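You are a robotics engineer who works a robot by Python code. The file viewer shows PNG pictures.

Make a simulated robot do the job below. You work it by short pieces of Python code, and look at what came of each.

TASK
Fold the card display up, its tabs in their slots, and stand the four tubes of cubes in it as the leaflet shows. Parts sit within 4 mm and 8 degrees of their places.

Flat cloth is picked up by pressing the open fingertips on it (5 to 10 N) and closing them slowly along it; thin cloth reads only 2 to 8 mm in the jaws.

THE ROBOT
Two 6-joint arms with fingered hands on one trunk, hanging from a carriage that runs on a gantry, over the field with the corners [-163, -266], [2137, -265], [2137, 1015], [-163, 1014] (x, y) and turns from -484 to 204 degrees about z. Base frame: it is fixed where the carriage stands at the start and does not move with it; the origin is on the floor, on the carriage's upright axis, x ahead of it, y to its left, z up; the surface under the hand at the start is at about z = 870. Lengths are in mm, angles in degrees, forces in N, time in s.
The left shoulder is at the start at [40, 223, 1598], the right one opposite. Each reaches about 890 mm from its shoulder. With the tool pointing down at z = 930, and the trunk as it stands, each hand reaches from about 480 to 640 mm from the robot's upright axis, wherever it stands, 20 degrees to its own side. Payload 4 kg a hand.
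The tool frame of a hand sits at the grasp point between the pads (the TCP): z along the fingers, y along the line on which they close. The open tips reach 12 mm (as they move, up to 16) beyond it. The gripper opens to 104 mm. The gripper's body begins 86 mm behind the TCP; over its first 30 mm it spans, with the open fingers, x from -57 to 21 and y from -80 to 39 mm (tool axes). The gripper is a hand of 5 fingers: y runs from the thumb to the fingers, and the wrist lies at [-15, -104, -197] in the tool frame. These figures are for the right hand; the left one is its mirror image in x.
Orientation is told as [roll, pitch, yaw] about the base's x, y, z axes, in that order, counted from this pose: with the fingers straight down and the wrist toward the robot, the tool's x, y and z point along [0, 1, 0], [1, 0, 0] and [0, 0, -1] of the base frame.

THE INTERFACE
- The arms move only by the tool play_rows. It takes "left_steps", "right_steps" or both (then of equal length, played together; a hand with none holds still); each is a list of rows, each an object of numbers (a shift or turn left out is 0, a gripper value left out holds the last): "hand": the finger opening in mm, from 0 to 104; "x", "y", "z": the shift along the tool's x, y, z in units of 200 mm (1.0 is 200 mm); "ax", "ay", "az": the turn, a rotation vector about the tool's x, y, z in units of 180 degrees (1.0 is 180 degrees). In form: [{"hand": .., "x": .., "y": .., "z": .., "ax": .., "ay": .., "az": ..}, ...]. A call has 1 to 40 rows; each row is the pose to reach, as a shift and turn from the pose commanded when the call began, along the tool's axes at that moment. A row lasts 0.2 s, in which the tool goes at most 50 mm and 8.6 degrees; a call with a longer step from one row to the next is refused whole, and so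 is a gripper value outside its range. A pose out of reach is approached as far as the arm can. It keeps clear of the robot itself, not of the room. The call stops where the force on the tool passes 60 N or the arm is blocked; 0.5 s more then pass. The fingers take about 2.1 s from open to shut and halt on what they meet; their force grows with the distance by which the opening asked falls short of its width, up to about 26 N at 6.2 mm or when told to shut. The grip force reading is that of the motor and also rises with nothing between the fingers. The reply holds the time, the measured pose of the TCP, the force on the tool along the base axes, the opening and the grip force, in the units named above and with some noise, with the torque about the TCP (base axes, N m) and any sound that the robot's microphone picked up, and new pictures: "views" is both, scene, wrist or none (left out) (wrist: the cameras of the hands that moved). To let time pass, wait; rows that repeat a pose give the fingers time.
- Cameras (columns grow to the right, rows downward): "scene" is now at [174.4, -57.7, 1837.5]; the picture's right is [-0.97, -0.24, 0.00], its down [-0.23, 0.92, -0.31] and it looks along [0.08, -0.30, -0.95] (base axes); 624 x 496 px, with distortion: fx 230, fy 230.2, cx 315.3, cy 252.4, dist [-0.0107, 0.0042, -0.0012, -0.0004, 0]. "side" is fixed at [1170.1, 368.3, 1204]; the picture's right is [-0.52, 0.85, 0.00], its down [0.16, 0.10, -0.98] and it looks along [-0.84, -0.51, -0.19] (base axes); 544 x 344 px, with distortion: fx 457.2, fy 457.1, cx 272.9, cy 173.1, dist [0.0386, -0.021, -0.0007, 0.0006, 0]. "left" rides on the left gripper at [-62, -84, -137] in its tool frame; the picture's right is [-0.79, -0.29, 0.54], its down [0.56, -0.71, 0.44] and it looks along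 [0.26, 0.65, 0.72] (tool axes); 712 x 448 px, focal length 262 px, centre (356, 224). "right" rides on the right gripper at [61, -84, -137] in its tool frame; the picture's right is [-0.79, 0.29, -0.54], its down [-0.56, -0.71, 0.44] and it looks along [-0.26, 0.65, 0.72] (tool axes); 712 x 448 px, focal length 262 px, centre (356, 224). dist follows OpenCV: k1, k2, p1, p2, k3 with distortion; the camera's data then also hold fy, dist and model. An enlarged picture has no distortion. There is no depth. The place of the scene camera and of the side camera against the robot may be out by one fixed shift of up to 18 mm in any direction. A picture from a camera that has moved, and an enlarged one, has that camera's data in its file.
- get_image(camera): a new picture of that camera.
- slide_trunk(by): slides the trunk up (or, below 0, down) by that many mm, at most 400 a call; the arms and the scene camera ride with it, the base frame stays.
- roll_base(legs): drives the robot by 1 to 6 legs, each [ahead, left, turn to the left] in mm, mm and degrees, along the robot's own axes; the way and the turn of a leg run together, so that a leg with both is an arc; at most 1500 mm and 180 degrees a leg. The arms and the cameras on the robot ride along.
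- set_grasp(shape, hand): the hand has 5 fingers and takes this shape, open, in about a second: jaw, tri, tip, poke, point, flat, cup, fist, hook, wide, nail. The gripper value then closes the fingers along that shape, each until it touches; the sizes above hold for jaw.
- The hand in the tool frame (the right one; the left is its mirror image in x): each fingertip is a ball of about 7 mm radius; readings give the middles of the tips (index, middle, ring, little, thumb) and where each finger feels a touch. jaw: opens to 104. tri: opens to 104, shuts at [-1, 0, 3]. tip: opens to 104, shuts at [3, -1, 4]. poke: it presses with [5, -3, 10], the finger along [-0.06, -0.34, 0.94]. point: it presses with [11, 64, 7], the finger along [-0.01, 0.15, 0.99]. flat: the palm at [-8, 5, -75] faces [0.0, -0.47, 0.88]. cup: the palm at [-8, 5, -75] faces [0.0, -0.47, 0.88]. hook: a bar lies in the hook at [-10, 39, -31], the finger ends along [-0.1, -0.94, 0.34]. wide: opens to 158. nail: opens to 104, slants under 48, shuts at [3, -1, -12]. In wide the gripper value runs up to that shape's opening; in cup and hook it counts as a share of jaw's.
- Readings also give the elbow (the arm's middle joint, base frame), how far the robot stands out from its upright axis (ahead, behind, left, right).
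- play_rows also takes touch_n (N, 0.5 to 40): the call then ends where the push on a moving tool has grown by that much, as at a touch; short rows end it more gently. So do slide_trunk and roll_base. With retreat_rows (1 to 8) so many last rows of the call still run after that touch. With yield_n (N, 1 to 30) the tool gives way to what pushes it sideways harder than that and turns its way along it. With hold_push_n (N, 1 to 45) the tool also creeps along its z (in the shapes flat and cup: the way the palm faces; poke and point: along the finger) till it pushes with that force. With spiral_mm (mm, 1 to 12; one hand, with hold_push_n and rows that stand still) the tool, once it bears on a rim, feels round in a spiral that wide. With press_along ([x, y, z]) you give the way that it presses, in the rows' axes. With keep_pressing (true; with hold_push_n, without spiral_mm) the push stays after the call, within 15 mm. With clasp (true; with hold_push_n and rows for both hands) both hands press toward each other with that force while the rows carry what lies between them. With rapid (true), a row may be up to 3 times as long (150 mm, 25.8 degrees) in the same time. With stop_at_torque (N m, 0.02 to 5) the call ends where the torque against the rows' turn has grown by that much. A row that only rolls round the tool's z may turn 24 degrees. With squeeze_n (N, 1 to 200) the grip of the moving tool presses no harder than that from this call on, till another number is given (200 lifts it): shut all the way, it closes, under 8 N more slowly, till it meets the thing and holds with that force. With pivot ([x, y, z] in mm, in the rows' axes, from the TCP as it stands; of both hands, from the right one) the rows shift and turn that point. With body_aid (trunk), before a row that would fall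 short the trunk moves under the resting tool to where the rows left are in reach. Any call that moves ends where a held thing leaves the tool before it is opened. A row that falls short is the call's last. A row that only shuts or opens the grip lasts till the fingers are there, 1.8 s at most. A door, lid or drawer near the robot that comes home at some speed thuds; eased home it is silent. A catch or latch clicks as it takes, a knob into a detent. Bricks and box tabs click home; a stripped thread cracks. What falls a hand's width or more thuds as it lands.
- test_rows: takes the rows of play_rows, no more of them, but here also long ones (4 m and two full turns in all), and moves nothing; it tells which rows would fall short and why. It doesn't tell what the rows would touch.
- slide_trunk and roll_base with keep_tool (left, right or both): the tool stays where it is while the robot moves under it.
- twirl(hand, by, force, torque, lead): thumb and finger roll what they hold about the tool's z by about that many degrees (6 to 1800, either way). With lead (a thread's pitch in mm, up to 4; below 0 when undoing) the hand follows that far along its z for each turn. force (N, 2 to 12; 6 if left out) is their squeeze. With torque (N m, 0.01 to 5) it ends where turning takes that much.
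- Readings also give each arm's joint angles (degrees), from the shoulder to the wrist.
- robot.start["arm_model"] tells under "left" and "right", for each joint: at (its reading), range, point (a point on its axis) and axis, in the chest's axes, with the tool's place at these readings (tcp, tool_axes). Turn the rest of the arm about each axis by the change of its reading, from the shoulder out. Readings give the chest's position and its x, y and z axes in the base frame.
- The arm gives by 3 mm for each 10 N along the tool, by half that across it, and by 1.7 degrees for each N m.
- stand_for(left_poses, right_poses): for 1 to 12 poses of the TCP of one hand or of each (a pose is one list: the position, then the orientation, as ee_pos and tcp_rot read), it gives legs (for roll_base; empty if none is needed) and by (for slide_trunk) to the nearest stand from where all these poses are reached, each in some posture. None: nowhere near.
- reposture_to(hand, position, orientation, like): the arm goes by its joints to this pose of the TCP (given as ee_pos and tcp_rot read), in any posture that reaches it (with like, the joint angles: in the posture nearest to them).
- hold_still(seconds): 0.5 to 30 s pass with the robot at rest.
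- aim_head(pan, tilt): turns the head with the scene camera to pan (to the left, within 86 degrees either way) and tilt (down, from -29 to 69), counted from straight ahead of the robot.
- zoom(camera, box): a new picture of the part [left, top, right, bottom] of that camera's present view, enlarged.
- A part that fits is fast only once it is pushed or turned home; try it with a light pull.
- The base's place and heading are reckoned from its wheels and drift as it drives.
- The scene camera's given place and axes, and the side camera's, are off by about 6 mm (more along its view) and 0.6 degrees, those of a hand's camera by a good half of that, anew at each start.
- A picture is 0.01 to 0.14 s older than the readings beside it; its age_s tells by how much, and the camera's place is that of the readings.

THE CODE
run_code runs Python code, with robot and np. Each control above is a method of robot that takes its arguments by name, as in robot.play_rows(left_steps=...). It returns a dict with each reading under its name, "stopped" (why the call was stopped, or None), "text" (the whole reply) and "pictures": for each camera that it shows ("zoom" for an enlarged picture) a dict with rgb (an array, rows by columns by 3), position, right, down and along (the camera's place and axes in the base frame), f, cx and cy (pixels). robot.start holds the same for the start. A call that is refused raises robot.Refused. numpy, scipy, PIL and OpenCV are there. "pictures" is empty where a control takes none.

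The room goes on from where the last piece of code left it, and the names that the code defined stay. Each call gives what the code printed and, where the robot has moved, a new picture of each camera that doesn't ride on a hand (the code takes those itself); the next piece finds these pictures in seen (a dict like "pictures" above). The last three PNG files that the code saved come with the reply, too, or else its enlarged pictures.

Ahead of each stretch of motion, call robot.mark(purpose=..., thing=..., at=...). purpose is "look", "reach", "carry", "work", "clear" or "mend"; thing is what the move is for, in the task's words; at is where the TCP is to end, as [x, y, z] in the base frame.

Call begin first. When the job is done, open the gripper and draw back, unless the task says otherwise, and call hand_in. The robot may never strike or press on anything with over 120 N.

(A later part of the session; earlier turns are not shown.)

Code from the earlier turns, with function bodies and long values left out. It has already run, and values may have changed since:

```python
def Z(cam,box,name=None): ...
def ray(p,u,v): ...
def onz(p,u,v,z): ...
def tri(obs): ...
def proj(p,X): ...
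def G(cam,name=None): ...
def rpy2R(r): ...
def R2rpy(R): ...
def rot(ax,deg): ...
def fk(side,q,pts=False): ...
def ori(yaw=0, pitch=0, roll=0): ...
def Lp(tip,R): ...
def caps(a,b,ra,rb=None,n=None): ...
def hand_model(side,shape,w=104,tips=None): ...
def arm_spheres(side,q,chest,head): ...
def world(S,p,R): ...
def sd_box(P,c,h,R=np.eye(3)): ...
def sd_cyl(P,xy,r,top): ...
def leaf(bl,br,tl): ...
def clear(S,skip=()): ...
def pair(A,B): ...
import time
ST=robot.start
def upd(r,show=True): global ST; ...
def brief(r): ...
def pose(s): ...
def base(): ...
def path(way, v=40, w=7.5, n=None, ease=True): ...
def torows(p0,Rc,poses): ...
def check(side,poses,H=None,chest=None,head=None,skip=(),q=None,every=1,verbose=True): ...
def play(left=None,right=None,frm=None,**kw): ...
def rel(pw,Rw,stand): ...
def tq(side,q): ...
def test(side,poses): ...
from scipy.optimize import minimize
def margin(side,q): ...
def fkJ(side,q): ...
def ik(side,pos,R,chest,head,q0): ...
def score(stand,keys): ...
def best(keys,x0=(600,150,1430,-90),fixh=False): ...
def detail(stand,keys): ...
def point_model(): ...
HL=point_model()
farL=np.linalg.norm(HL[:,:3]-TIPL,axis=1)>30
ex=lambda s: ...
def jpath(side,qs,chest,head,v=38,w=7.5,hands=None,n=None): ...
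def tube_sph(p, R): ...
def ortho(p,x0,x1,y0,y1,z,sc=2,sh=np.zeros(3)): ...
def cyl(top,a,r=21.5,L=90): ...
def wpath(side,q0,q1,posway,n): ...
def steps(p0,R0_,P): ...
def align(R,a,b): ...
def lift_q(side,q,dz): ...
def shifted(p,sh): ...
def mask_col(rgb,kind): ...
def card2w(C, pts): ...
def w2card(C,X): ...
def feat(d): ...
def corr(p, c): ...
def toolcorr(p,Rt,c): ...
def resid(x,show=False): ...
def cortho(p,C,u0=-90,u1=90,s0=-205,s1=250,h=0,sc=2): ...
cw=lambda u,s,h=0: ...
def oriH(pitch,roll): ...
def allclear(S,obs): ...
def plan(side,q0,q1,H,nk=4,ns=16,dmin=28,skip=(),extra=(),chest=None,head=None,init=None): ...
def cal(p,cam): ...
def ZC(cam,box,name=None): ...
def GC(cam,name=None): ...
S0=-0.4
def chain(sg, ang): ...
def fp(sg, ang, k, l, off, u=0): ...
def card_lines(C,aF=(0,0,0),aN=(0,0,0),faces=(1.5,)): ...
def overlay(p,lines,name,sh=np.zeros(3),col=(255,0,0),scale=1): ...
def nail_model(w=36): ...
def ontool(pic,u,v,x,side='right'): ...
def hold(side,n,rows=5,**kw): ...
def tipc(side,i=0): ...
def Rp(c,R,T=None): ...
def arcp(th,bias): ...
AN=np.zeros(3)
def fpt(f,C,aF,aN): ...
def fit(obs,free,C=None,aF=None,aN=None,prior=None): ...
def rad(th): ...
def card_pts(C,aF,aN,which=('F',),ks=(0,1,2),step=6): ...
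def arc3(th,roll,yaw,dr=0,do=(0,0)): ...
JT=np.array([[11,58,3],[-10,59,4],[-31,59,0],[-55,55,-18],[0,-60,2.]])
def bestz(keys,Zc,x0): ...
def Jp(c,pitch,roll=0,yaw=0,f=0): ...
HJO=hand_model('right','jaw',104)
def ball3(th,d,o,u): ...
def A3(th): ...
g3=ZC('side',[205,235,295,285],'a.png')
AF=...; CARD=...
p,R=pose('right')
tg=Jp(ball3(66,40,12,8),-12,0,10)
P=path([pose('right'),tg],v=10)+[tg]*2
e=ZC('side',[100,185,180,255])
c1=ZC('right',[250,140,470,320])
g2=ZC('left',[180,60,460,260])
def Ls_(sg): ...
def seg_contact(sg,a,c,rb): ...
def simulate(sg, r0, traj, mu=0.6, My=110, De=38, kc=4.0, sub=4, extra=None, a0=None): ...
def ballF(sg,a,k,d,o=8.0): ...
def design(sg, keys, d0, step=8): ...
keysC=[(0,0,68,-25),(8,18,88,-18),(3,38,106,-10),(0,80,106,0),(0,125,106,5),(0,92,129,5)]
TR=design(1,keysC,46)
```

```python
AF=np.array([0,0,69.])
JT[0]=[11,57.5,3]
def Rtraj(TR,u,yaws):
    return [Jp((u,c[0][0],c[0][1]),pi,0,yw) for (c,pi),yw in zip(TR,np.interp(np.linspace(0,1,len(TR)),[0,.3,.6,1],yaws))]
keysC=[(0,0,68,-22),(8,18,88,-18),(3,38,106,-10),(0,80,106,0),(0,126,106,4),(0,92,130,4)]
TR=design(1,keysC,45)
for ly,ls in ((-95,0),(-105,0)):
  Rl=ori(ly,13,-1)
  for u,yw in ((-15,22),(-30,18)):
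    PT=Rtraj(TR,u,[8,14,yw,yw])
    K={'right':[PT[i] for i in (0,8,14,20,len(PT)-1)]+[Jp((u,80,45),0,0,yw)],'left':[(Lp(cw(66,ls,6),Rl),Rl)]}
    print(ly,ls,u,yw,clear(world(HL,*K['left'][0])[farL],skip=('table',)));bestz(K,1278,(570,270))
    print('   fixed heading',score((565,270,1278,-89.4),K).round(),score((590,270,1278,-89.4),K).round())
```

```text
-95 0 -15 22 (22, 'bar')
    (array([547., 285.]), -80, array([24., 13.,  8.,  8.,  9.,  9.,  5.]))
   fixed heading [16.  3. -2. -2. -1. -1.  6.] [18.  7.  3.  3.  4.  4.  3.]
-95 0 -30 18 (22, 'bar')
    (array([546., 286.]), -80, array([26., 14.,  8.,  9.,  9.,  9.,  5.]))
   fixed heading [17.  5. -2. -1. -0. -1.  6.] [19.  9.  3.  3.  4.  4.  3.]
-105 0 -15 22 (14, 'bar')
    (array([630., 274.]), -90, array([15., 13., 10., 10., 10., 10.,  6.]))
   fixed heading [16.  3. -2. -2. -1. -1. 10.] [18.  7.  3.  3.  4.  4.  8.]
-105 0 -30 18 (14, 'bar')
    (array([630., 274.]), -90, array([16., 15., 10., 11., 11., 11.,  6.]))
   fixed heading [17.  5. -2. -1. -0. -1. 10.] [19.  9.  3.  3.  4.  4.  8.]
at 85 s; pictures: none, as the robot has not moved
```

```python
RL=ori(-104,12,-1);DB=np.array([43,61,0.])
pl,Rl0=pose('left')
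mid=(Lp(cw(66,0,30),RL)-DB,RL)
PL=path([(pl,Rl0),(pl+[0,3,18],Rl0),mid],v=32)
B,_=check('left',PL,HL);SR=np.vstack([world(HJO,*pose('right')),arm_spheres('right',np.array(ST['right_joint angles']),*base())])
print([round(pair(b,SR)) for b in B],[round(pair(b,card_pts(CARD,AF,AN,ks=(2,)))) for b in B])
ch,h=base()
PT=Rtraj(TR,-15,[8,14,20,20])
A,_=check('right',PT,HJO,chest=ch+DB);SL=np.vstack(check('left',[(Lp(cw(66,0,5),RL),RL)],HL,chest=ch+DB)[0])
print([round(pair(a,SL)) for a in A]);print([clear(a) for a in A][::4])
print(test('left',PL+[(mid[0]-[0,0,26],RL)])[:200])
```

```text
left n 5 ikerr 0.0 margin (np.float64(4.4), 'J1', 4) clear (19, 'table', 0) q end [ 52. -19.  43.  38. -96. -85.]
[76, 67, 55, 51, 52] [38, 36, 41, 53, 57]
right n 22 ikerr 0.2 margin (np.float64(6.5), 'J1', 17) clear (18, 'leafCard', 0) q end [ 21.  -3. 103.   4. -84. -11.]
left n 1 ikerr 0.0 margin (np.float64(5.1), 'J1', 0) clear (4, 'table', 0) q end [ 54. -18.  34.  39. -91. -89.]
[136, 137, 138, 134, 129, 126, 124, 120, 116, 113, 110, 107, 105, 103, 102, 100, 95, 94, 100, 101, 103, 105]
[(18, 'leafCard'), (43, 'leafCard'), (64, 'table'), (55, 'table'), (29, 'table'), (37, 'table')]
every row is in reach
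left fingertips at the last pose, as now bent (base frame): [[470.0, -339.0, 865.0], [541.0, -380.0, 908.0], [541.0, -397.0, 913.0], [539.0, -413.0, 916.0], [506.0, -343.0, 886.0
at 85 s; pictures: scene, side
```

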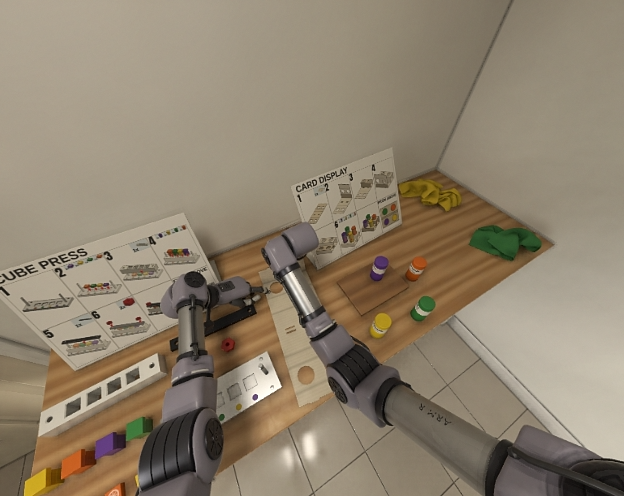

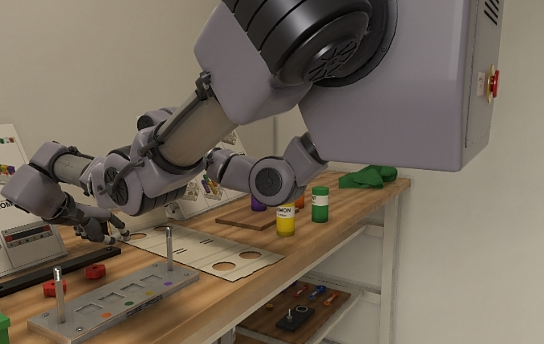

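```python
UR=-10
st0=Jp((UR,222,36),-22,0,8)
PR=path([pose('right'),st0],n=len(PL))
robot.mark(purpose='reach',thing='card display',at=Lp(cw(63,0,5),RL).tolist())
play(left=PL,right=PR)
r=upd(robot.roll_base(legs=[[-61,43,0]],keep_tool='right'));print(r['robot x, y, heading'],r['chest position'],tipc('left'),tipc('right'))
g1=GC('right');overlay(g1,card_lines(CARD,AF),'a.png');g2=GC('left');overlay(g2,card_lines(CARD,AF),'b.png');g4=ZC('scene',[270,250,400,390]);overlay(g4,card_lines(CARD,AF),'c.png')
```

```text
t 87.3 stopped: None
  L [526.9, -364.9, 879.4] [-1.9, -10.2, 166.7] F [0.3, 0.2, 0.7] M [-0.01, 0.03, -0.02] w 96.1 ff 0.1
  R [394.4, -439.4, 931.6] [3.5, 21.9, -88.7] F [1.0, -0.2, 0.1] M [0.0, -0.01, 0.02] w 97.4 ff 0.1
  | left joints allow a turn about the tool's z of: [0.0, -10.0]
  | right joints allow a turn about the tool's z of: [60.0, -50.0]
t 89.5 stopped: None
  L [568.9, -302.5, 879.2] [-1.9, -10.2, 166.7] F [-0.2, -0.2, 0.7] M [-0.02, 0.0, -0.02] w 96.1 ff 0.0
  R [394.1, -441.2, 931.8] [3.4, 21.7, -88.8] F [-0.1, -0.1, 0.1] M [0.03, 0.02, 0.0] w 97.4 ff 0.0
[624.1, 272.7, -89.1] [622.4, 271.9, 1277.2] [66.3 -4.6 17.9] [-10.4 221.4  34.5]
at 91 s; pictures: scene, side, a.png, b.png, c.png
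```

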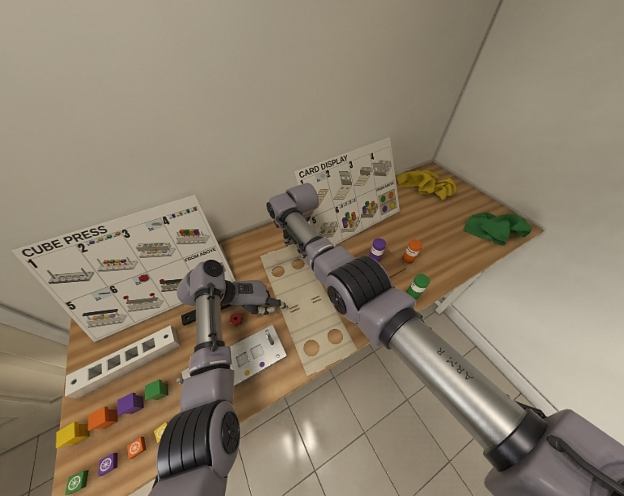

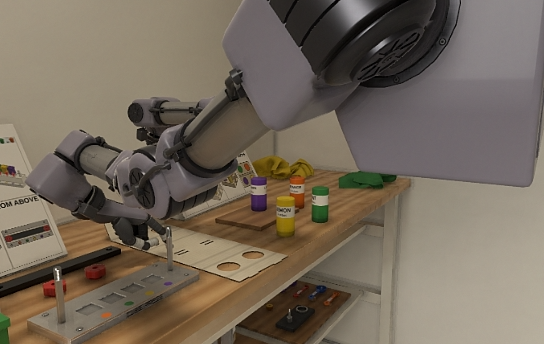

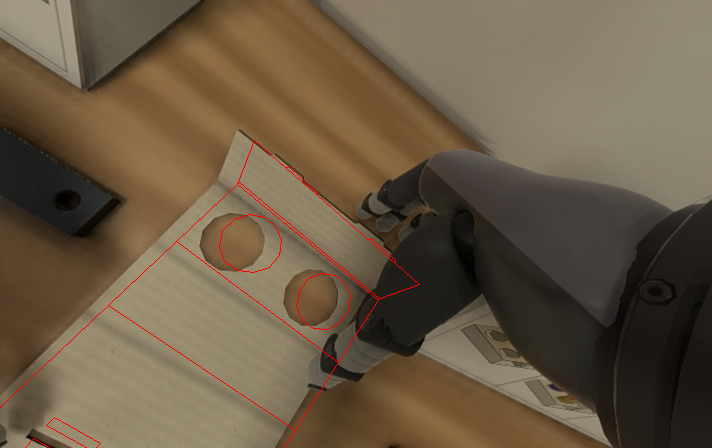

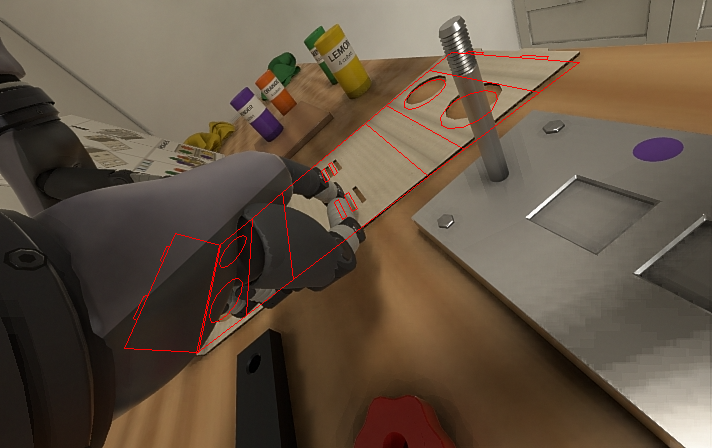

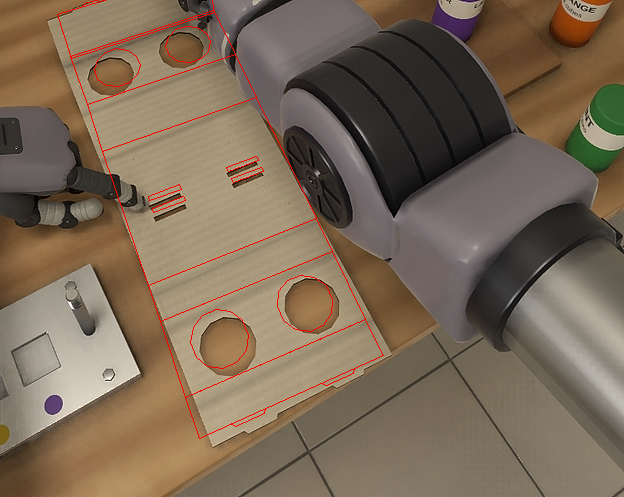

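```python
CARD,AF,_=fit([(g4,('N',2,30.5,78),214,447),(g4,('N',2,30.5,-78),390,353),(g4,('N',1,31,38),228,346),(g4,('N',1,31,-38),312,305),(g4,('F',1,31,38),111,76),(g4,('F',1,31,-38),182,50),(g1,('F',1,31,38),232,241),(g1,('F',1,31,-38),311,297),(g1,('F',2,0,78),218,180),(g1,('F',2,53.5,78),238,131),(g2,('N',2,30.5,78),580,51)],[0,1,2,5])
Sv=cw(0,1)-cw(0,0);Uv=cw(1,0)-cw(0,0)
print('bar corner',onz(g1,118,199,880.5),'plate corner',onz(g2,411,216,885),onz(g4,92,264,885))
print(tipc('left'),tipc('right'))
overlay(g1,card_lines(CARD,AF),'a.png');overlay(g4,card_lines(CARD,AF),'c.png')
```

```text
C [448.6, -269.0, -4.4] F [ 0.   0.  58.3] N [0. 0. 0.] res [-0.5 -0.4  1.8  0.3 -0.1 -0.6 -0.5 -0.5 -1.3  0.6 -2.1  0.   1.8  1.2  1.3  0.2 -1.   2.1 -0.1 -0.4  1.   1.3]
bar corner [ 550.2 -410.8  880.5] plate corner [ 563.2 -250.2  885. ] [ 565.6 -251.6  885. ]
[63.7  4.1 17.9] [-24.5 225.8  34.5]
at 91 s; pictures: a.png, c.png
```

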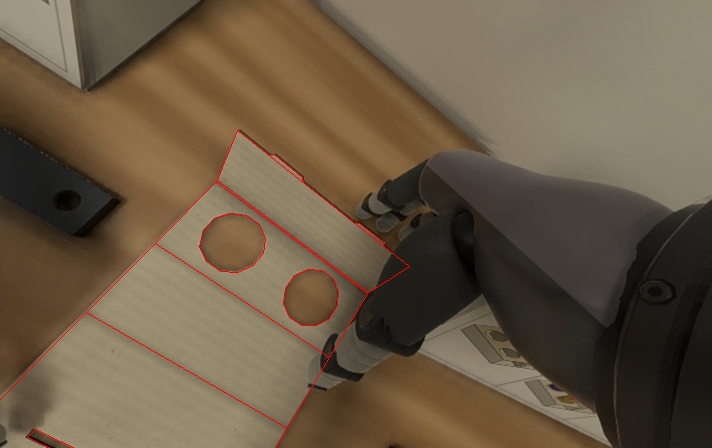

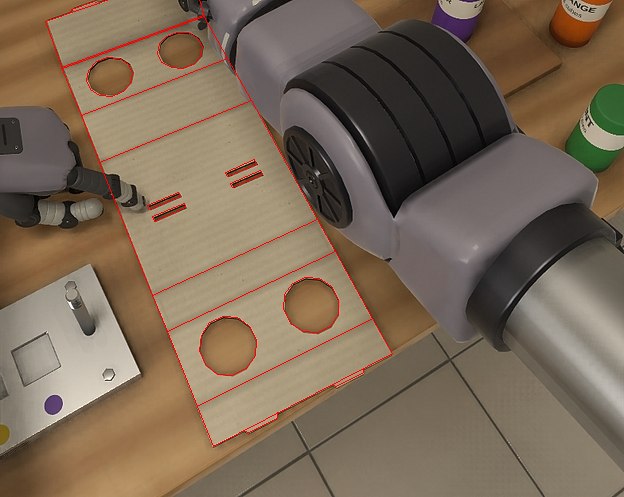

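```python
p,R=pose('left');tg=Lp(cw(64,-2,5),R)
r=play(left=[(np.r_[p[:2]+(tg[:2]-p[:2])*min(1,d/9),p[2]-d],R) for d in np.arange(3,22,3)],touch_n=3)
robot.mark(purpose='work',thing='card display',at=pose('left')[0].tolist())
r=hold('left',17,rows=5);print(tipc('left'))
KH=2.5
def simulate(sg,r0,traj,mu=0.6,kc=4.,sub=4,extra=None,a0=None):
    r=np.array(r0,float);a=np.array(r0 if a0 is None else a0,float);out=[];nb=len(traj[0][0]);N=np.zeros(nb);slip=np.zeros(nb)
    cp=np.array(traj[0][0],float);pp=traj[0][1];k=KH*180/np.pi
    for (c1_,p1),(c0_,p0) in zip(traj[1:],traj[:-1]):
      for j in range(1,sub+1):
        cs=np.array(c0_)+(np.array(c1_)-np.array(c0_))*j/sub;pit=p0+(p1-p0)*j/sub
        con=[seg_contact(sg,a,cp[i],7) for i in range(nb)];P0,D0=chain(sg,a);mx=(r+6.5)/.61
        def rel(x,i):
            P,D=chain(sg,x);pen,kk,l,n=con[i];t=np.array([-n[1],n[0]])
            mv=(P[kk]+l*D[kk][0])-(P0[kk]+l*D0[kk][0]); dth=sg*np.radians((x-a)[:kk+1].sum())
            return ((cs[i]-cp[i])-mv)@t+7*np.radians(pit-pp)+1.5*dth
        for it in range(2):
            def E(x):
                v=(.5*k*np.radians(x-r)**2-.5*.61*k*np.radians(np.maximum(x-mx,0))**2).sum()
                P,D=chain(sg,x);tip=P[3]+3*D[2][0]
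                for q in (P[1],P[2]): v+=10*min(q[1]+1.5,0)**2
                v+=10*min(tip[1]-(0 if sg*tip[0]<100 else -1.5),0)**2
                if extra: v+=extra(P,D)
                for i in range(nb):
                    v+=.5*kc*max(seg_contact(sg,x,cs[i],7)[0],0)**2
                    s_=abs(rel(x,i)+slip[i]);lim=mu*N[i]/kc;v+=.5*kc*s_*s_ if s_<lim else mu*N[i]*(s_-lim/2)
                return v
            x=minimize(E,a,method='BFGS',options=dict(maxiter=40)).x
            N=np.array([kc*max(seg_contact(sg,x,cs[i],7)[0],0) for i in range(nb)])*.6+N*.4
        slip=np.array([np.clip(rel(x,i)+slip[i],-mu*N[i]/kc,mu*N[i]/kc) for i in range(nb)])
        a=x;r=np.maximum(r,.61*a-6.5);cp=cs;pp=pit
      out.append((a.copy(),r.copy(),N.copy(),slip*kc/np.maximum(N,1e-3),[seg_contact(sg,a,cs[i],7)[1:3] for i in range(nb)]))
    return out
def show(sg,r0,TR,mus,ev=3,**kw):
  for mu in mus:
    o=simulate(sg,r0,TR,mu=mu,**kw);print('mu',mu)
    for (c,pi),(a,r_,N,T,w) in list(zip(TR[1:],o))[::ev]+[(TR[-1],o[-1])]: print('  ',np.round(c).ravel(),'a',a.round(),'set',r_.round(),'N',N.round(1),'T/N',T.round(2),[(x[0],round(x[1])) for x in w])
keysC=[(0,0,58,-25),(16,16,70,-20),(12,45,86,-10),(0,98,102,2),(0,70,128,4),(0,45,148,4),(0,24,163,4)]
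TR=design(1,keysC,49)
show(1,(0,0,58),TR,(0.9,0.4))
```

```text
t 95.0 stopped: stopped in row 7 (left hand): the force on the tool changed by as much as was asked; the commanded pose now lies on the row's line, as far along as the tool got
  L [570.1, -298.7, 866.3] [-1.9, -10.6, 166.7] F [1.3, 0.4, 2.0] M [0.06, 0.11, -0.03] w 0.0 ff 0.0
  R [394.4, -441.2, 931.5] [3.4, 21.6, -88.8] F [0.5, 0.2, -0.6] M [-0.02, 0.0, -0.02] w 97.4 ff 0.0
  | left_touch: [[-10.6, 63.3, 5.1], -, -, -, -]
  | left joints allow a turn about the tool's z of: [0.0, -10.0]
  | stopped in row 7 (left hand): the force on the tool changed by as much as was asked; the commanded pose now lies on the row's line, as far along as the tool got
t 96.6 stopped: None
  L [570.4, -299.9, 861.1] [-1.9, -12.0, 166.3] F [4.0, 1.3, 16.2] M [0.38, 1.02, -0.22] w 0.0 ff 0.1
  R [394.1, -442.0, 932.0] [3.4, 21.6, -88.8] F [0.0, 0.6, 0.5] M [-0.01, 0.0, 0.02] w 97.4 ff 0.0
  | left_mean force: [2.9, 0.68, 11.2]
  | left_touch: [[-11.6, 66.3, 2.1], -, -, -, -]
  | right_mean force: [0.21, -0.15, -0.07]
  | left joints allow a turn about the tool's z of: [0.0, -10.0]
[63.2 -0.5  4.1]
mu 0.9
   [198.  67.] a [ 0.  0. 58.] set [ 0.  0. 58.] N [0.] T/N [0.9] [(2, 56)]
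   [149.  94.] a [-0.  0. 58.] set [ 0.  0. 58.] N [0.] T/N [-0.] [(2, 56)]
   [119.  87.] a [-0.  0. 58.] set [ 0.  0. 58.] N [0.] T/N [-0.] [(0, 51)]
   [97. 73.] a [-0.  0. 58.] set [ 0.  0. 58.] N [0.] T/N [-0.] [(0, 29)]
   [86. 57.] a [-0.  0. 58.] set [ 0.  0. 58.] N [0.] T/N [0.] [(0, 18)]
   [110.  55.] a [-0.  0. 58.] set [ 0.  0. 58.] N [0.] T/N [0.] [(0, 43)]
   [131.  44.] a [-0.  0. 58.] set [ 0.  0. 58.] N [0.] T/N [0.] [(1, 9)]
   [145.  28.] a [-0.  0. 58.] set [ 0.  0. 58.] N [0.] T/N [0.] [(1, 23)]
   [145.  28.] a [-0.  0. 58.] set [ 0.  0. 58.] N [0.] T/N [0.] [(1, 23)]
mu 0.4
   [198.  67.] a [ 0.  0. 58.] set [ 0.  0. 58.] N [0.] T/N [0.4] [(2, 56)]
   [149.  94.] a [ 0.  0. 58.] set [ 0.  0. 58.] N [0.] T/N [-0.] [(2, 56)]
   [119.  87.] a [ 0.  0. 58.] set [ 0.  0. 58.] N [0.] T/N [-0.] [(0, 51)]
   [97. 73.] a [ 0.  0. 58.] set [ 0.  0. 58.] N [0.] T/N [-0.] [(0, 29)]
   [86. 57.] a [ 0.  0. 58.] set [ 0.  0. 58.] N [0.] T/N [0.] [(0, 18)]
   [110.  55.] a [ 0.  0. 58.] set [ 0.  0. 58.] N [0.] T/N [0.] [(0, 43)]
   [131.  44.] a [ 0.  0. 58.] set [ 0.  0. 58.] N [0.] T/N [0.] [(1, 9)]
   [145.  28.] a [ 0.  0. 58.] set [ 0.  0. 58.] N [0.] T/N [0.] [(1, 23)]
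   [145.  28.] a [ 0.  0. 58.] set [ 0.  0. 58.] N [0.] T/N [0.] [(1, 23)]
at 97 s; pictures: scene, side
```

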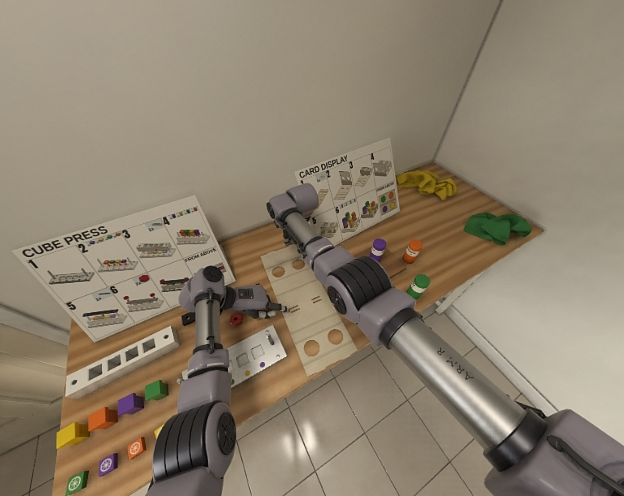

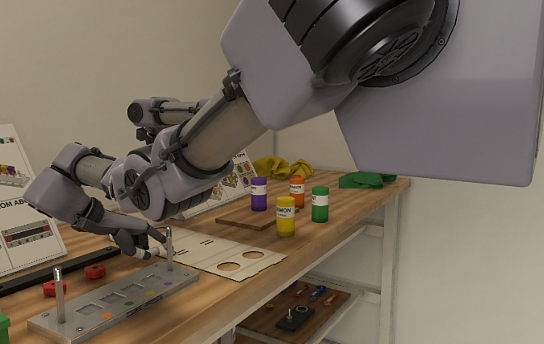

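```python
from scipy.optimize import fsolve
def Mof(a,r): return KH*(a-max(r,.61*a-6.5))
def Aof(M,r):
    a=r+M/KH
    return a if .61*a-6.5<=r else (M/KH-6.5)/.39
def equil(sg,r,k,d,tau,fix,val,guess):
    # one push on panel k at d with friction ratio tau (toward the tip); angle 'fix' given
    Ls=Ls_(sg)
    def ang(x):
        a=np.array(x[:3]);N=x[3];M=np.zeros(3)
        M[k]=N*d
        for j in range(k-1,-1,-1):
            b=np.radians(a[j+1:k+1].sum());M[j]=M[j+1]+Ls[j]*N*(np.cos(b)+tau*np.sin(b))
        return M
    def f(x):
        M=ang(x);t=[Aof(M[i],r[i]) for i in range(3)];t[0]=max(t[0],0)
        return np.r_[x[:3]-np.array(t),x[fix]-val]
    return fsolve(f,guess)
def eqpath(sg,r0,stages,k,d0,a0=None):
    # stages: (fix, end value, tau end, pitch end, n)
    r=np.array(r0,float);x=np.r_[r if a0 is None else a0,0.05];out=[];d=d0;tau,pit=stages[0][2],stages[0][3]
    out.append(([ballF(sg,x[:3],k,d)],pit,x.copy(),r.copy(),d))
    for fix,v,te,pe,n in stages[1:]:
        v0,t0_,p0=x[fix],tau,pit
        for i in range(1,n+1):
            f=i/n;tau=t0_+(te-t0_)*f;pn=p0+(pe-p0)*f;xn=equil(sg,r,k,d,tau,fix,v0+(v-v0)*f,x)
            d+=-8.5*np.radians(xn[:k+1].sum()-x[:k+1].sum())+sg*7*np.radians(pn-pit);x=xn;pit=pn;r=np.maximum(r,.61*x[:3]-6.5)
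            out.append(([ballF(sg,x[:3],k,d)],pit,x.copy(),r.copy(),d))
    return out
EP=eqpath(1,(0,0,58),[(1,0,0.0,-25,0),(1,30,0.15,-15,5),(1,98,0.27,2,8),(2,163,0.5,4,9)],2,44)
for c,pi,x,r_,d in EP: print(c[0].round(),round(pi),x.round(1),r_.round(),round(d))
TR=[(a[0],a[1]) for a in EP]
show(1,(0,0,58),TR,(0.9,0.35))
```

```text
code79:19: RuntimeWarning: The iteration is not making good progress, as measured by the 
 improvement from the last ten iterations.
  return fsolve(f,guess)
[215.  32.] -25 [ 0.  0. 58.  0.] [ 0.  0. 58.] 44
[201.  59.] -23 [ 7.8  6.  61.5  0.2] [ 0.  0. 58.] 42
[178.  87.] -21 [18.4 12.  64.5  0.4] [ 5.  1. 58.] 39
[161. 100.] -19 [23.5 18.  65.6  0.5] [ 8.  4. 58.] 37
[145. 108.] -17 [27.5 24.  66.6  0.6] [10.  8. 58.] 36
[130. 113.] -15 [30.6 30.  67.6  0.7] [12. 12. 58.] 35
[115. 114.] -13 [31.7 38.5 69.3  0.8] [13. 17. 58.] 33
[104. 111.] -11 [31.1 47.  70.9  1. ] [13. 22. 58.] 32
[ 95. 107.] -9 [29.5 55.5 72.5  1.1] [13. 27. 58.] 31
[ 88. 101.] -6 [27.  64.  74.2  1.3] [13. 33. 58.] 30
[83. 94.] -4 [23.8 72.5 75.9  1.5] [13. 38. 58.] 30
[79. 87.] -2 [20.1 81.  77.6  1.7] [13. 43. 58.] 29
[75. 79.] 0 [16.2 89.5 79.4  1.9] [13. 48. 58.] 28
[71. 71.] 2 [12.3 98.  81.3  2.1] [13. 53. 58.] 27
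[65. 46.] 2 [  0.9 120.5  90.4   2.9] [13. 67. 58.] 25
[62. 34.] 2 [ -0.  130.6  99.4   4.2] [13. 73. 58.] 22
[69. 38.] 3 [ -0.  123.5 108.5   5.6] [13. 73. 60.] 22
[84. 48.] 3 [  0.  105.4 117.6   6.1] [13. 73. 65.] 23
[101.  54.] 3 [  0.   87.  126.7   6.1] [13. 73. 71.] 24
[118.  53.] 3 [  0.   68.9 135.8   6.1] [13. 73. 76.] 26
[133.  47.] 4 [  0.   51.2 144.8   6.1] [13. 73. 82.] 27
[145.  37.] 4 [  0.   34.4 153.9   6.2] [13. 73. 87.] 28
[152.  25.] 4 [  0.   18.4 163.    6.2] [13. 73. 93.] 29
mu 0.9
   [201.  59.] a [ 8.  6. 61.] set [ 0.  0. 58.] N [0.2] T/N [-0.1] [(2, 41)]
   [145. 108.] a [27. 25. 67.] set [10.  9. 58.] N [0.6] T/N [-0.1] [(2, 37)]
   [104. 111.] a [30. 48. 71.] set [12. 23. 58.] N [1.] T/N [-0.2] [(2, 34)]
   [83. 94.] a [23. 72. 77.] set [12. 37. 58.] N [1.5] T/N [-0.2] [(2, 32)]
   [71. 71.] a [11. 96. 83.] set [12. 52. 58.] N [2.] T/N [-0.2] [(2, 31)]
   [69. 38.] a [ -0. 119. 108.] set [12. 70. 59.] N [4.4] T/N [-0.3] [(2, 27)]
   [118.  53.] a [ -0.  65. 132.] set [12. 70. 74.] N [4.7] T/N [-0.2] [(2, 30)]
   [152.  25.] a [ -0.  14. 157.] set [12. 70. 89.] N [5.3] T/N [0.1] [(2, 32)]
   [152.  25.] a [ -0.  14. 157.] set [12. 70. 89.] N [5.3] T/N [0.1] [(2, 32)]
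mu 0.35
   [201.  59.] a [ 8.  6. 61.] set [ 0.  0. 58.] N [0.2] T/N [-0.2] [(2, 41)]
   [145. 108.] a [27. 25. 67.] set [10.  9. 58.] N [0.6] T/N [-0.1] [(2, 36)]
   [104. 111.] a [30. 48. 71.] set [12. 22. 58.] N [1.] T/N [-0.2] [(2, 33)]
   [83. 94.] a [23. 72. 77.] set [12. 37. 58.] N [1.5] T/N [-0.2] [(2, 32)]
   [71. 71.] a [12. 96. 83.] set [12. 52. 58.] N [2.] T/N [-0.3] [(2, 30)]
   [69. 38.] a [ -0. 119. 108.] set [12. 71. 59.] N [4.5] T/N [-0.3] [(2, 27)]
   [118.  53.] a [ -0.  65. 132.] set [12. 71. 74.] N [4.8] T/N [-0.2] [(2, 30)]
   [152.  25.] a [ -0.  15. 157.] set [12. 71. 89.] N [5.3] T/N [0.] [(2, 32)]
   [152.  25.] a [ -0.  15. 157.] set [12. 71. 89.] N [5.3] T/N [0.] [(2, 32)]
at 97 s; pictures: none, as the robot has not moved
```

```python
keysC=[(0,0,58,-25),(2,4,84,-22),(10,25,89,-16),(12,55,91,-8),(8,80,93,-2),(4,103,97,2)]
TR=design(1,keysC,39,step=8)
def peak(P,D):
    a1=np.arctan2(D[0][0][1],D[0][0][0]);a2=np.arctan2(D[1][0][1],D[1][0][0])-a1;f=lambda a:120*0.3*np.tanh(np.sqrt(a*a+1e-4)/0.3)
    return f(a1)+f(a2)
show(1,(0,0,58),TR,(0.9,0.4));show(1,(0,0,58),TR,(0.9,0.4),extra=peak)
UR=-12
PT=Rtraj(TR,UR,[6,12,18,20]);A,_=check('right',PT,HJO);print(test('right',PT)[:100],steps(*pose('right'),PT))
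```

```text
mu 0.9
   [206.  33.] a [ 2.  3. 61.] set [ 0.  0. 58.] N [0.2] T/N [0.9] [(2, 34)]
   [186.  51.] a [-0. 20. 76.] set [ 0.  6. 58.] N [1.5] T/N [0.4] [(2, 31)]
   [153.  78.] a [ 5. 45. 75.] set [ 0. 21. 58.] N [1.5] T/N [0.1] [(2, 28)]
   [123.  84.] a [ 6. 66. 76.] set [ 0. 34. 58.] N [1.7] T/N [-0.1] [(2, 26)]
   [101.  76.] a [ 2. 87. 77.] set [ 0. 47. 58.] N [1.9] T/N [-0.2] [(2, 25)]
   [82. 61.] a [ -0. 106.  87.] set [ 0. 58. 58.] N [3.2] T/N [-0.2] [(2, 22)]
   [82. 61.] a [ -0. 106.  87.] set [ 0. 58. 58.] N [3.2] T/N [-0.2] [(2, 22)]
mu 0.4
   [206.  33.] a [ 3.  2. 60.] set [ 0.  0. 58.] N [0.1] T/N [0.4] [(2, 33)]
   [186.  51.] a [ 8. 17. 67.] set [ 0.  4. 58.] N [1.2] T/N [0.3] [(2, 18)]
   [153.  78.] a [10. 47. 68.] set [ 0. 22. 58.] N [1.6] T/N [-0.] [(2, 15)]
   [123.  84.] a [11. 71. 68.] set [ 0. 37. 58.] N [1.7] T/N [-0.2] [(2, 14)]
   [101.  76.] a [ 6. 94. 68.] set [ 0. 51. 58.] N [2.] T/N [-0.3] [(2, 12)]
   [82. 61.] a [  0. 117.  68.] set [ 0. 65. 58.] N [2.3] T/N [-0.4] [(2, 11)]
   [82. 61.] a [  0. 117.  68.] set [ 0. 65. 58.] N [2.3] T/N [-0.4] [(2, 11)]
mu 0.9
   [206.  33.] a [ 1.  0. 67.] set [ 0.  0. 58.] N [0.6] T/N [-0.8] [(2, 38)]
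   [186.  51.] a [ 8.  1. 90.] set [ 0.  0. 58.] N [2.3] T/N [-0.1] [(2, 35)]
   [153.  78.] a [ 27.   1. 112.] set [10.  0. 62.] N [4.] T/N [-0.3] [(2, 32)]
   [123.  84.] a [ 43.   1. 140.] set [20.  0. 79.] N [5.2] T/N [-0.9] [(2, 29)]
   [101.  76.] a [ 40.   1. 146.] set [20.  0. 82.] N [2.8] T/N [-0.9] [(2, 55)]
   [82. 61.] a [ 0. -0. 82.] set [20.  0. 82.] N [0.] T/N [-0.] [(0, 15)]
   [82. 61.] a [ 0. -0. 82.] set [20.  0. 82.] N [0.] T/N [-0.] [(0, 15)]
mu 0.4
   [206.  33.] a [ 0.  0. 68.] set [ 0.  0. 58.] N [0.6] T/N [-0.4] [(2, 39)]
   [186.  51.] a [ 7.  1. 91.] set [ 0.  0. 58.] N [2.3] T/N [-0.2] [(2, 36)]
   [153.  78.] a [ 26.   1. 112.] set [10.  0. 62.] N [3.9] T/N [-0.2] [(2, 32)]
   [123.  84.] a [ 29.   1. 127.] set [13.  0. 71.] N [2.6] T/N [-0.4] [(2, 54)]
   [101.  76.] a [ 0.  0. 71.] set [13.  0. 71.] N [0.] T/N [-0.] [(0, 34)]
   [82. 61.] a [ 0.  0. 71.] set [13.  0. 71.] N [0.] T/N [-0.] [(0, 15)]
   [82. 61.] a [ 0.  0. 71.] set [13.  0. 71.] N [0.] T/N [-0.] [(0, 15)]
right n 17 ikerr 0.0 margin (np.float64(3.9), 'J2', 0) clear (21, 'table', 0) q end [ 21.  -3. 107.   5. -90. -13.]
every row is in reach
right fingertips at the last pose, as now bent (base frame): [[430.0, -349.0,  (np.float64(19.343504540623325), np.float64(3.5317117299657115))
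at 99 s; pictures: scene, side
```

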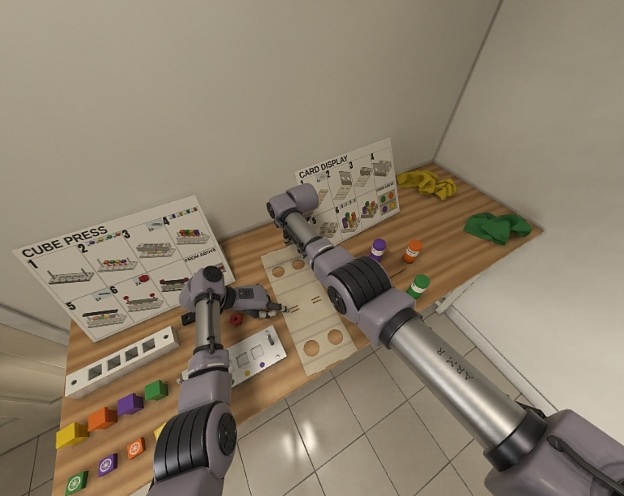

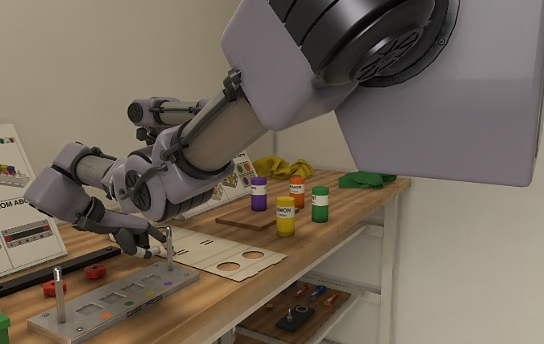

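```python
robot.mark(purpose='work',thing='card display',at=PT[-1][0].tolist())
P=PT[:7]+[PT[6]]*2;print(TR[6])
r=play(right=P);CMD=PT[6]
def look(aF=None,aN=None,names=('a.png','b.png','c.png'),rb=[130,60,470,330],sb=[255,235,355,345],third=('left',[100,120,420,380])):
    global vr,vs,v3
    LL=card_lines(CARD,AF if aF is None else aF,AN if aN is None else aN)
    vr=ZC('right',rb);overlay(vr,LL,names[0]);vs=ZC('scene',sb);overlay(vs,LL,names[1]);v3=ZC(*third);overlay(v3,LL,names[2])
look((6,38,76),third=('side',[90,170,230,270]))
```

```text
([array([162.4,  73.1])], np.float64(-16.035714285714285))
t 101.6 stopped: None
  L [567.3, -299.0, 863.2] [-2.0, -12.3, 166.2] F [-1.1, 3.1, 17.2] M [0.45, 0.96, -0.2] w 95.9 ff 0.1
  R [402.7, -379.2, 966.5] [3.9, 15.7, -80.3] F [1.2, -3.3, -1.0] M [-0.05, 0.03, -0.04] w 97.4 ff 0.0
  | left_mean force: [-0.46, 3.06, 17.13]
  | left_touch: [[-11.5, 62.9, 4.2], -, -, -, -]
  | right_mean force: [-0.45, -1.12, 0.05]
  | right_touch: [[11.9, 54.1, 6.5], -, -, -, -]
  | right joints allow a turn about the tool's z of: [90.0, -60.0]
at 103 s; pictures: scene, side, a.png, b.png, c.png
```

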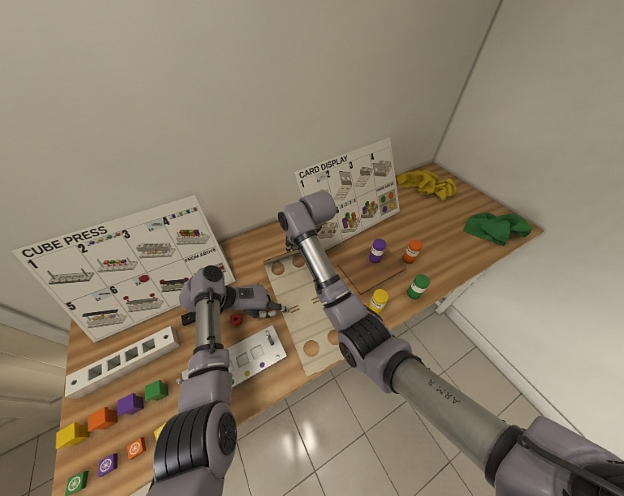

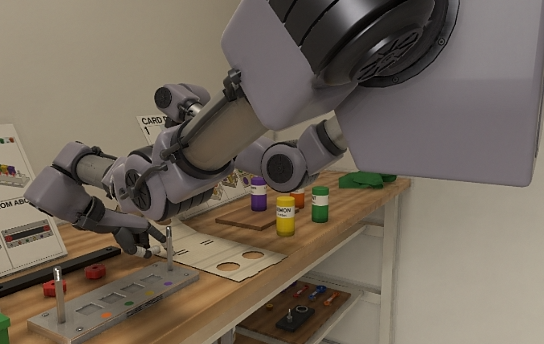

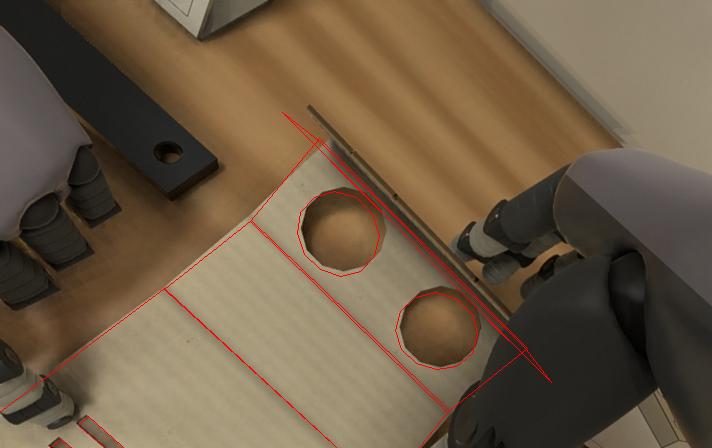

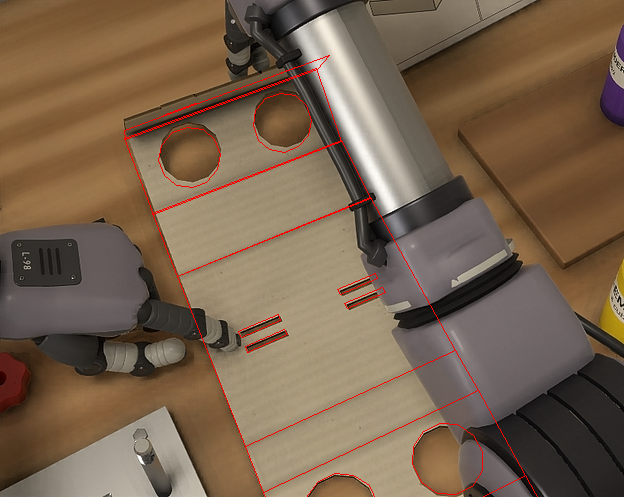

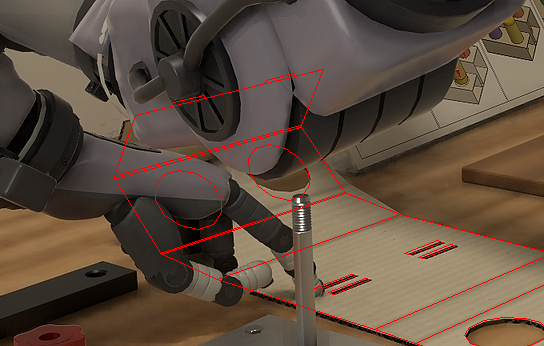

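```python
_,AF,_=fit([(vr,('F',2,53.5,78),307,108),(vr,('F',1,62,78),324,140),(vr,('F',1,0,78),250,216),(vr,('F',1,31,38),343,229),(vr,('F',1,31,-38),440,326),(vs,('F',2,53.5,78),124,120),(vs,('F',1,31,38),190,154),(vs,('F',1,31,-38),283,121),(v3,('F',1,0,-78),353,186)],[3,4,5],aF=[8,33,74])
c=np.array(TR[6][0][0]);print(seg_contact(1,AF,c,7),seg_contact(1,AF,tipc('right')[1:],7))
rr=np.maximum([0,0,58],.61*AF-6.5)
EP=eqpath(1,rr,[(1,0,0.0,-16,0),(1,60,0.18,-9,3),(1,103,0.22,2,5)],2,38,a0=AF)
for c,pi,x,r_,d in EP: print(c[0].round(),round(pi),x.round(1),r_.round(),round(d))
```

```text
C [448.6, -269.0, -4.4] F [10.9 19.2 85. ] N [0. 0. 0.] res [-1.  -1.3  3.1 -1.8 -0.4  1.5 -0.1  1.1  0.1  0.8 -2.2  1.1 -1.4  0.3 -2.  -1.  -5.3  0.7]
(np.float64(6.037241697801713), 2, np.float64(35.242291710078135), array([-0.9, -0.4])) (np.float64(3.0194337987210345), 2, np.float64(36.67703188742701), array([-0.9, -0.4]))
[166.  78.] -16 [10.9 19.2 85.   0. ] [ 0.  5. 58.] 38
[133. 109.] -14 [26.  32.8 69.6  0.8] [ 9. 14. 58.] 36
[113. 108.] -11 [25.8 46.4 72.4  1. ] [ 9. 22. 58.] 34
[ 97. 102.] -9 [23.9 60.  74.7  1.2] [ 9. 30. 58.] 32
[92. 95.] -7 [20.2 68.6 76.5  1.4] [ 9. 35. 58.] 32
[88. 88.] -5 [15.8 77.2 78.9  1.6] [ 9. 41. 58.] 31
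[85. 79.] -2 [10.5 85.8 81.5  1.9] [ 9. 46. 58.] 30
[83. 70.] 0 [ 4.3 94.4 84.8  2.2] [ 9. 51. 58.] 30
[79. 60.] 2 [  0.  103.   90.1   2.7] [ 9. 56. 58.] 29
at 103 s; pictures: none, as the robot has not moved
```

```python
w1=ZC('right',[235,110,335,200],'a.png');w2=ZC('scene',[268,250,310,290],'b.png');w3=ZC('side',[155,200,205,240],'c.png')
```

```text
at 103 s; pictures: a.png, b.png, c.png
```

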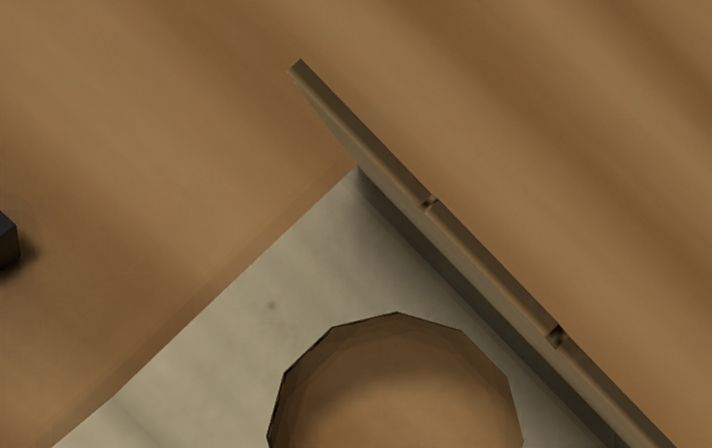

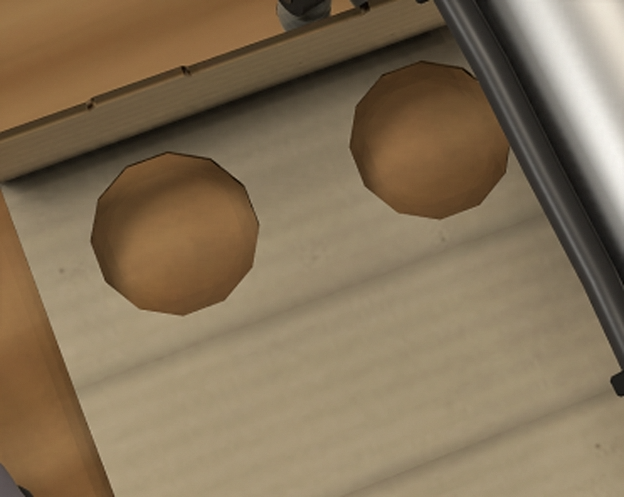

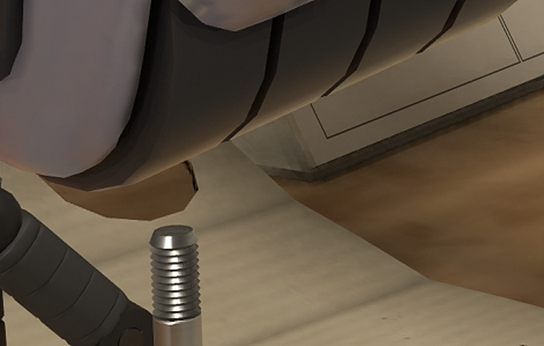

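```python
HO=0.
def chain(sg,ang):
    Ls=[55,62,53.5] if sg>0 else [32,62,30.5]
    x=np.array([sg*68+S0,-1.5+HO]);P=[];D=[];a=0
    for L,t in zip(Ls,ang):
        a+=np.radians(t);d=np.array([sg*np.cos(a),np.sin(a)]);n=np.array([-sg*np.sin(a),np.cos(a)]);D.append((d,n));P.append(x-HO*n);x=x+L*d
    P.append(x-HO*n);return P,D
ob=[(w1,('F',2,53.5,78),289,70),(w1,('F',2,53.5,78,-1.5),300,58),(w1,('F',1,62,78),357,167),(w1,('F',1,0,78),105,402),(w2,('F',1,31,38),175,233),(w2,('F',1,31,-38),431,140),(w2,('F',1,62,78),2,183),(w3,('F',1,0,-78),303,203),(w3,('F',0,0,-78),430,278),(w3,('F',1,0,-78),('F',1,62,-78),232,143),(w2,('F',2,56.5,26),184,73),(vs,('B',38,-6),266,341),(vs,('B',38,6),260,325)]
for HO in (1.5,0,-1.5): C_,AF,_=fit(ob,[0,1,2,3,4,5],aF=[10,25,78]);print(seg_contact(1,AF,tipc('right')[1:],7))
HO=0
```

```text
C [448.89, -267.22, -5.13] F [13.3 14.2 89.5] N [0. 0. 0.] res [-0.3  0.1  0.4 -0.4  1.1 -0.1  1.8  1.1  0.   0.7 -0.   0.7 -1.5 -0.7 -2.2 -0.7  0.2  0.2  0.6 -0.   0.3  0.6  1.   0.4  2. ]
(np.float64(4.650826410811108), 2, np.float64(35.74954373233879), array([-0.9, -0.5]))
C [448.85, -267.74, -5.11] F [13.5 15.  86.8] N [0. 0. 0.] res [-0.2  0.2  0.5 -0.2  0.7 -0.2  1.5  1.3  0.1  0.8  0.1  0.8 -1.5 -0.6 -2.1 -0.6  0.1  0.2  0.9 -0.1  0.3  0.4  0.6  0.2  1.6]
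(np.float64(3.6462623082755394), 2, np.float64(36.139924928818154), array([-0.9, -0.4]))
C [448.81, -268.28, -5.1] F [13.8 15.4 84.3] N [0. 0. 0.] res [-0.1  0.4  0.7 -0.   0.2 -0.3  1.3  1.4  0.1  0.9  0.2  0.9 -1.4 -0.5 -1.9 -0.7 -0.1  0.2  1.3 -0.2  0.3  0.2  0.1  0.   1.1]
(np.float64(2.6756543072972043), 2, np.float64(36.68404502785472), array([-0.9, -0.4]))
at 103 s; pictures: none, as the robot has not moved
```

```python
CARD=np.array([448.85,-267.9,-5.0]);Sv=cw(0,1)-cw(0,0);Uv=cw(1,0)-cw(0,0)
TR=design(1,[(13.5,15,86,-16),(14,55,88,-8),(7,103,95,2)],36,step=8)
c0=w2card(CARD,CMD[0]+CMD[1]@JT[0]);dc=c0[1:]-TR[0][0][0];print(c0,dc)
TR=[([c[0]+dc*0.7],pi) for c,pi in TR]
PT=[Jp((c0[0],*c[0]),pi,0,yw) for (c,pi),yw in zip(TR,np.interp(range(len(TR)),[0,6,12],[14,18,20]))]
print([t[0][0].round().tolist() for t in TR]);check('right',PT,HJO)
P=PT[1:7]+[PT[6]]*3
r=play(right=P,frm={'right':CMD});CMD=PT[6]
look((13,59,88),third=('side',[90,170,230,270]))
```

```text
[-10.5 163.7  73.1] [-4.2 -3.9]
[[165.0, 74.0], [156.0, 79.0], [147.0, 83.0], [138.0, 85.0], [129.0, 86.0], [119.0, 87.0], [111.0, 85.0], [103.0, 82.0], [96.0, 78.0], [90.0, 74.0], [83.0, 69.0], [77.0, 64.0], [72.0, 57.0]]
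right n 13 ikerr 0.0 margin (np.float64(7.0), 'J1', 12) clear (49, 'leafCard', 0) q end [ 20.  -4. 109.   4. -91. -13.]
t 104.7 stopped: None
  L [570.3, -299.5, 863.7] [-1.9, -12.3, 166.2] F [0.9, 2.2, 17.6] M [0.42, 0.94, -0.17] w 0.0 ff 0.1
  R [403.2, -324.1, 968.8] [2.2, 7.0, -76.9] F [0.3, 0.2, 0.1] M [0.01, -0.02, 0.02] w 97.4 ff 0.1
  | left_mean force: [-0.22, 2.27, 16.85]
  | left_touch: [[-11.4, 61.8, 4.0], -, -, -, -]
  | right_mean force: [-0.13, 0.23, 0.21]
  | right joints allow a turn about the tool's z of: [100.0, -60.0]
at 106 s; pictures: scene, side, a.png, b.png, c.png
```

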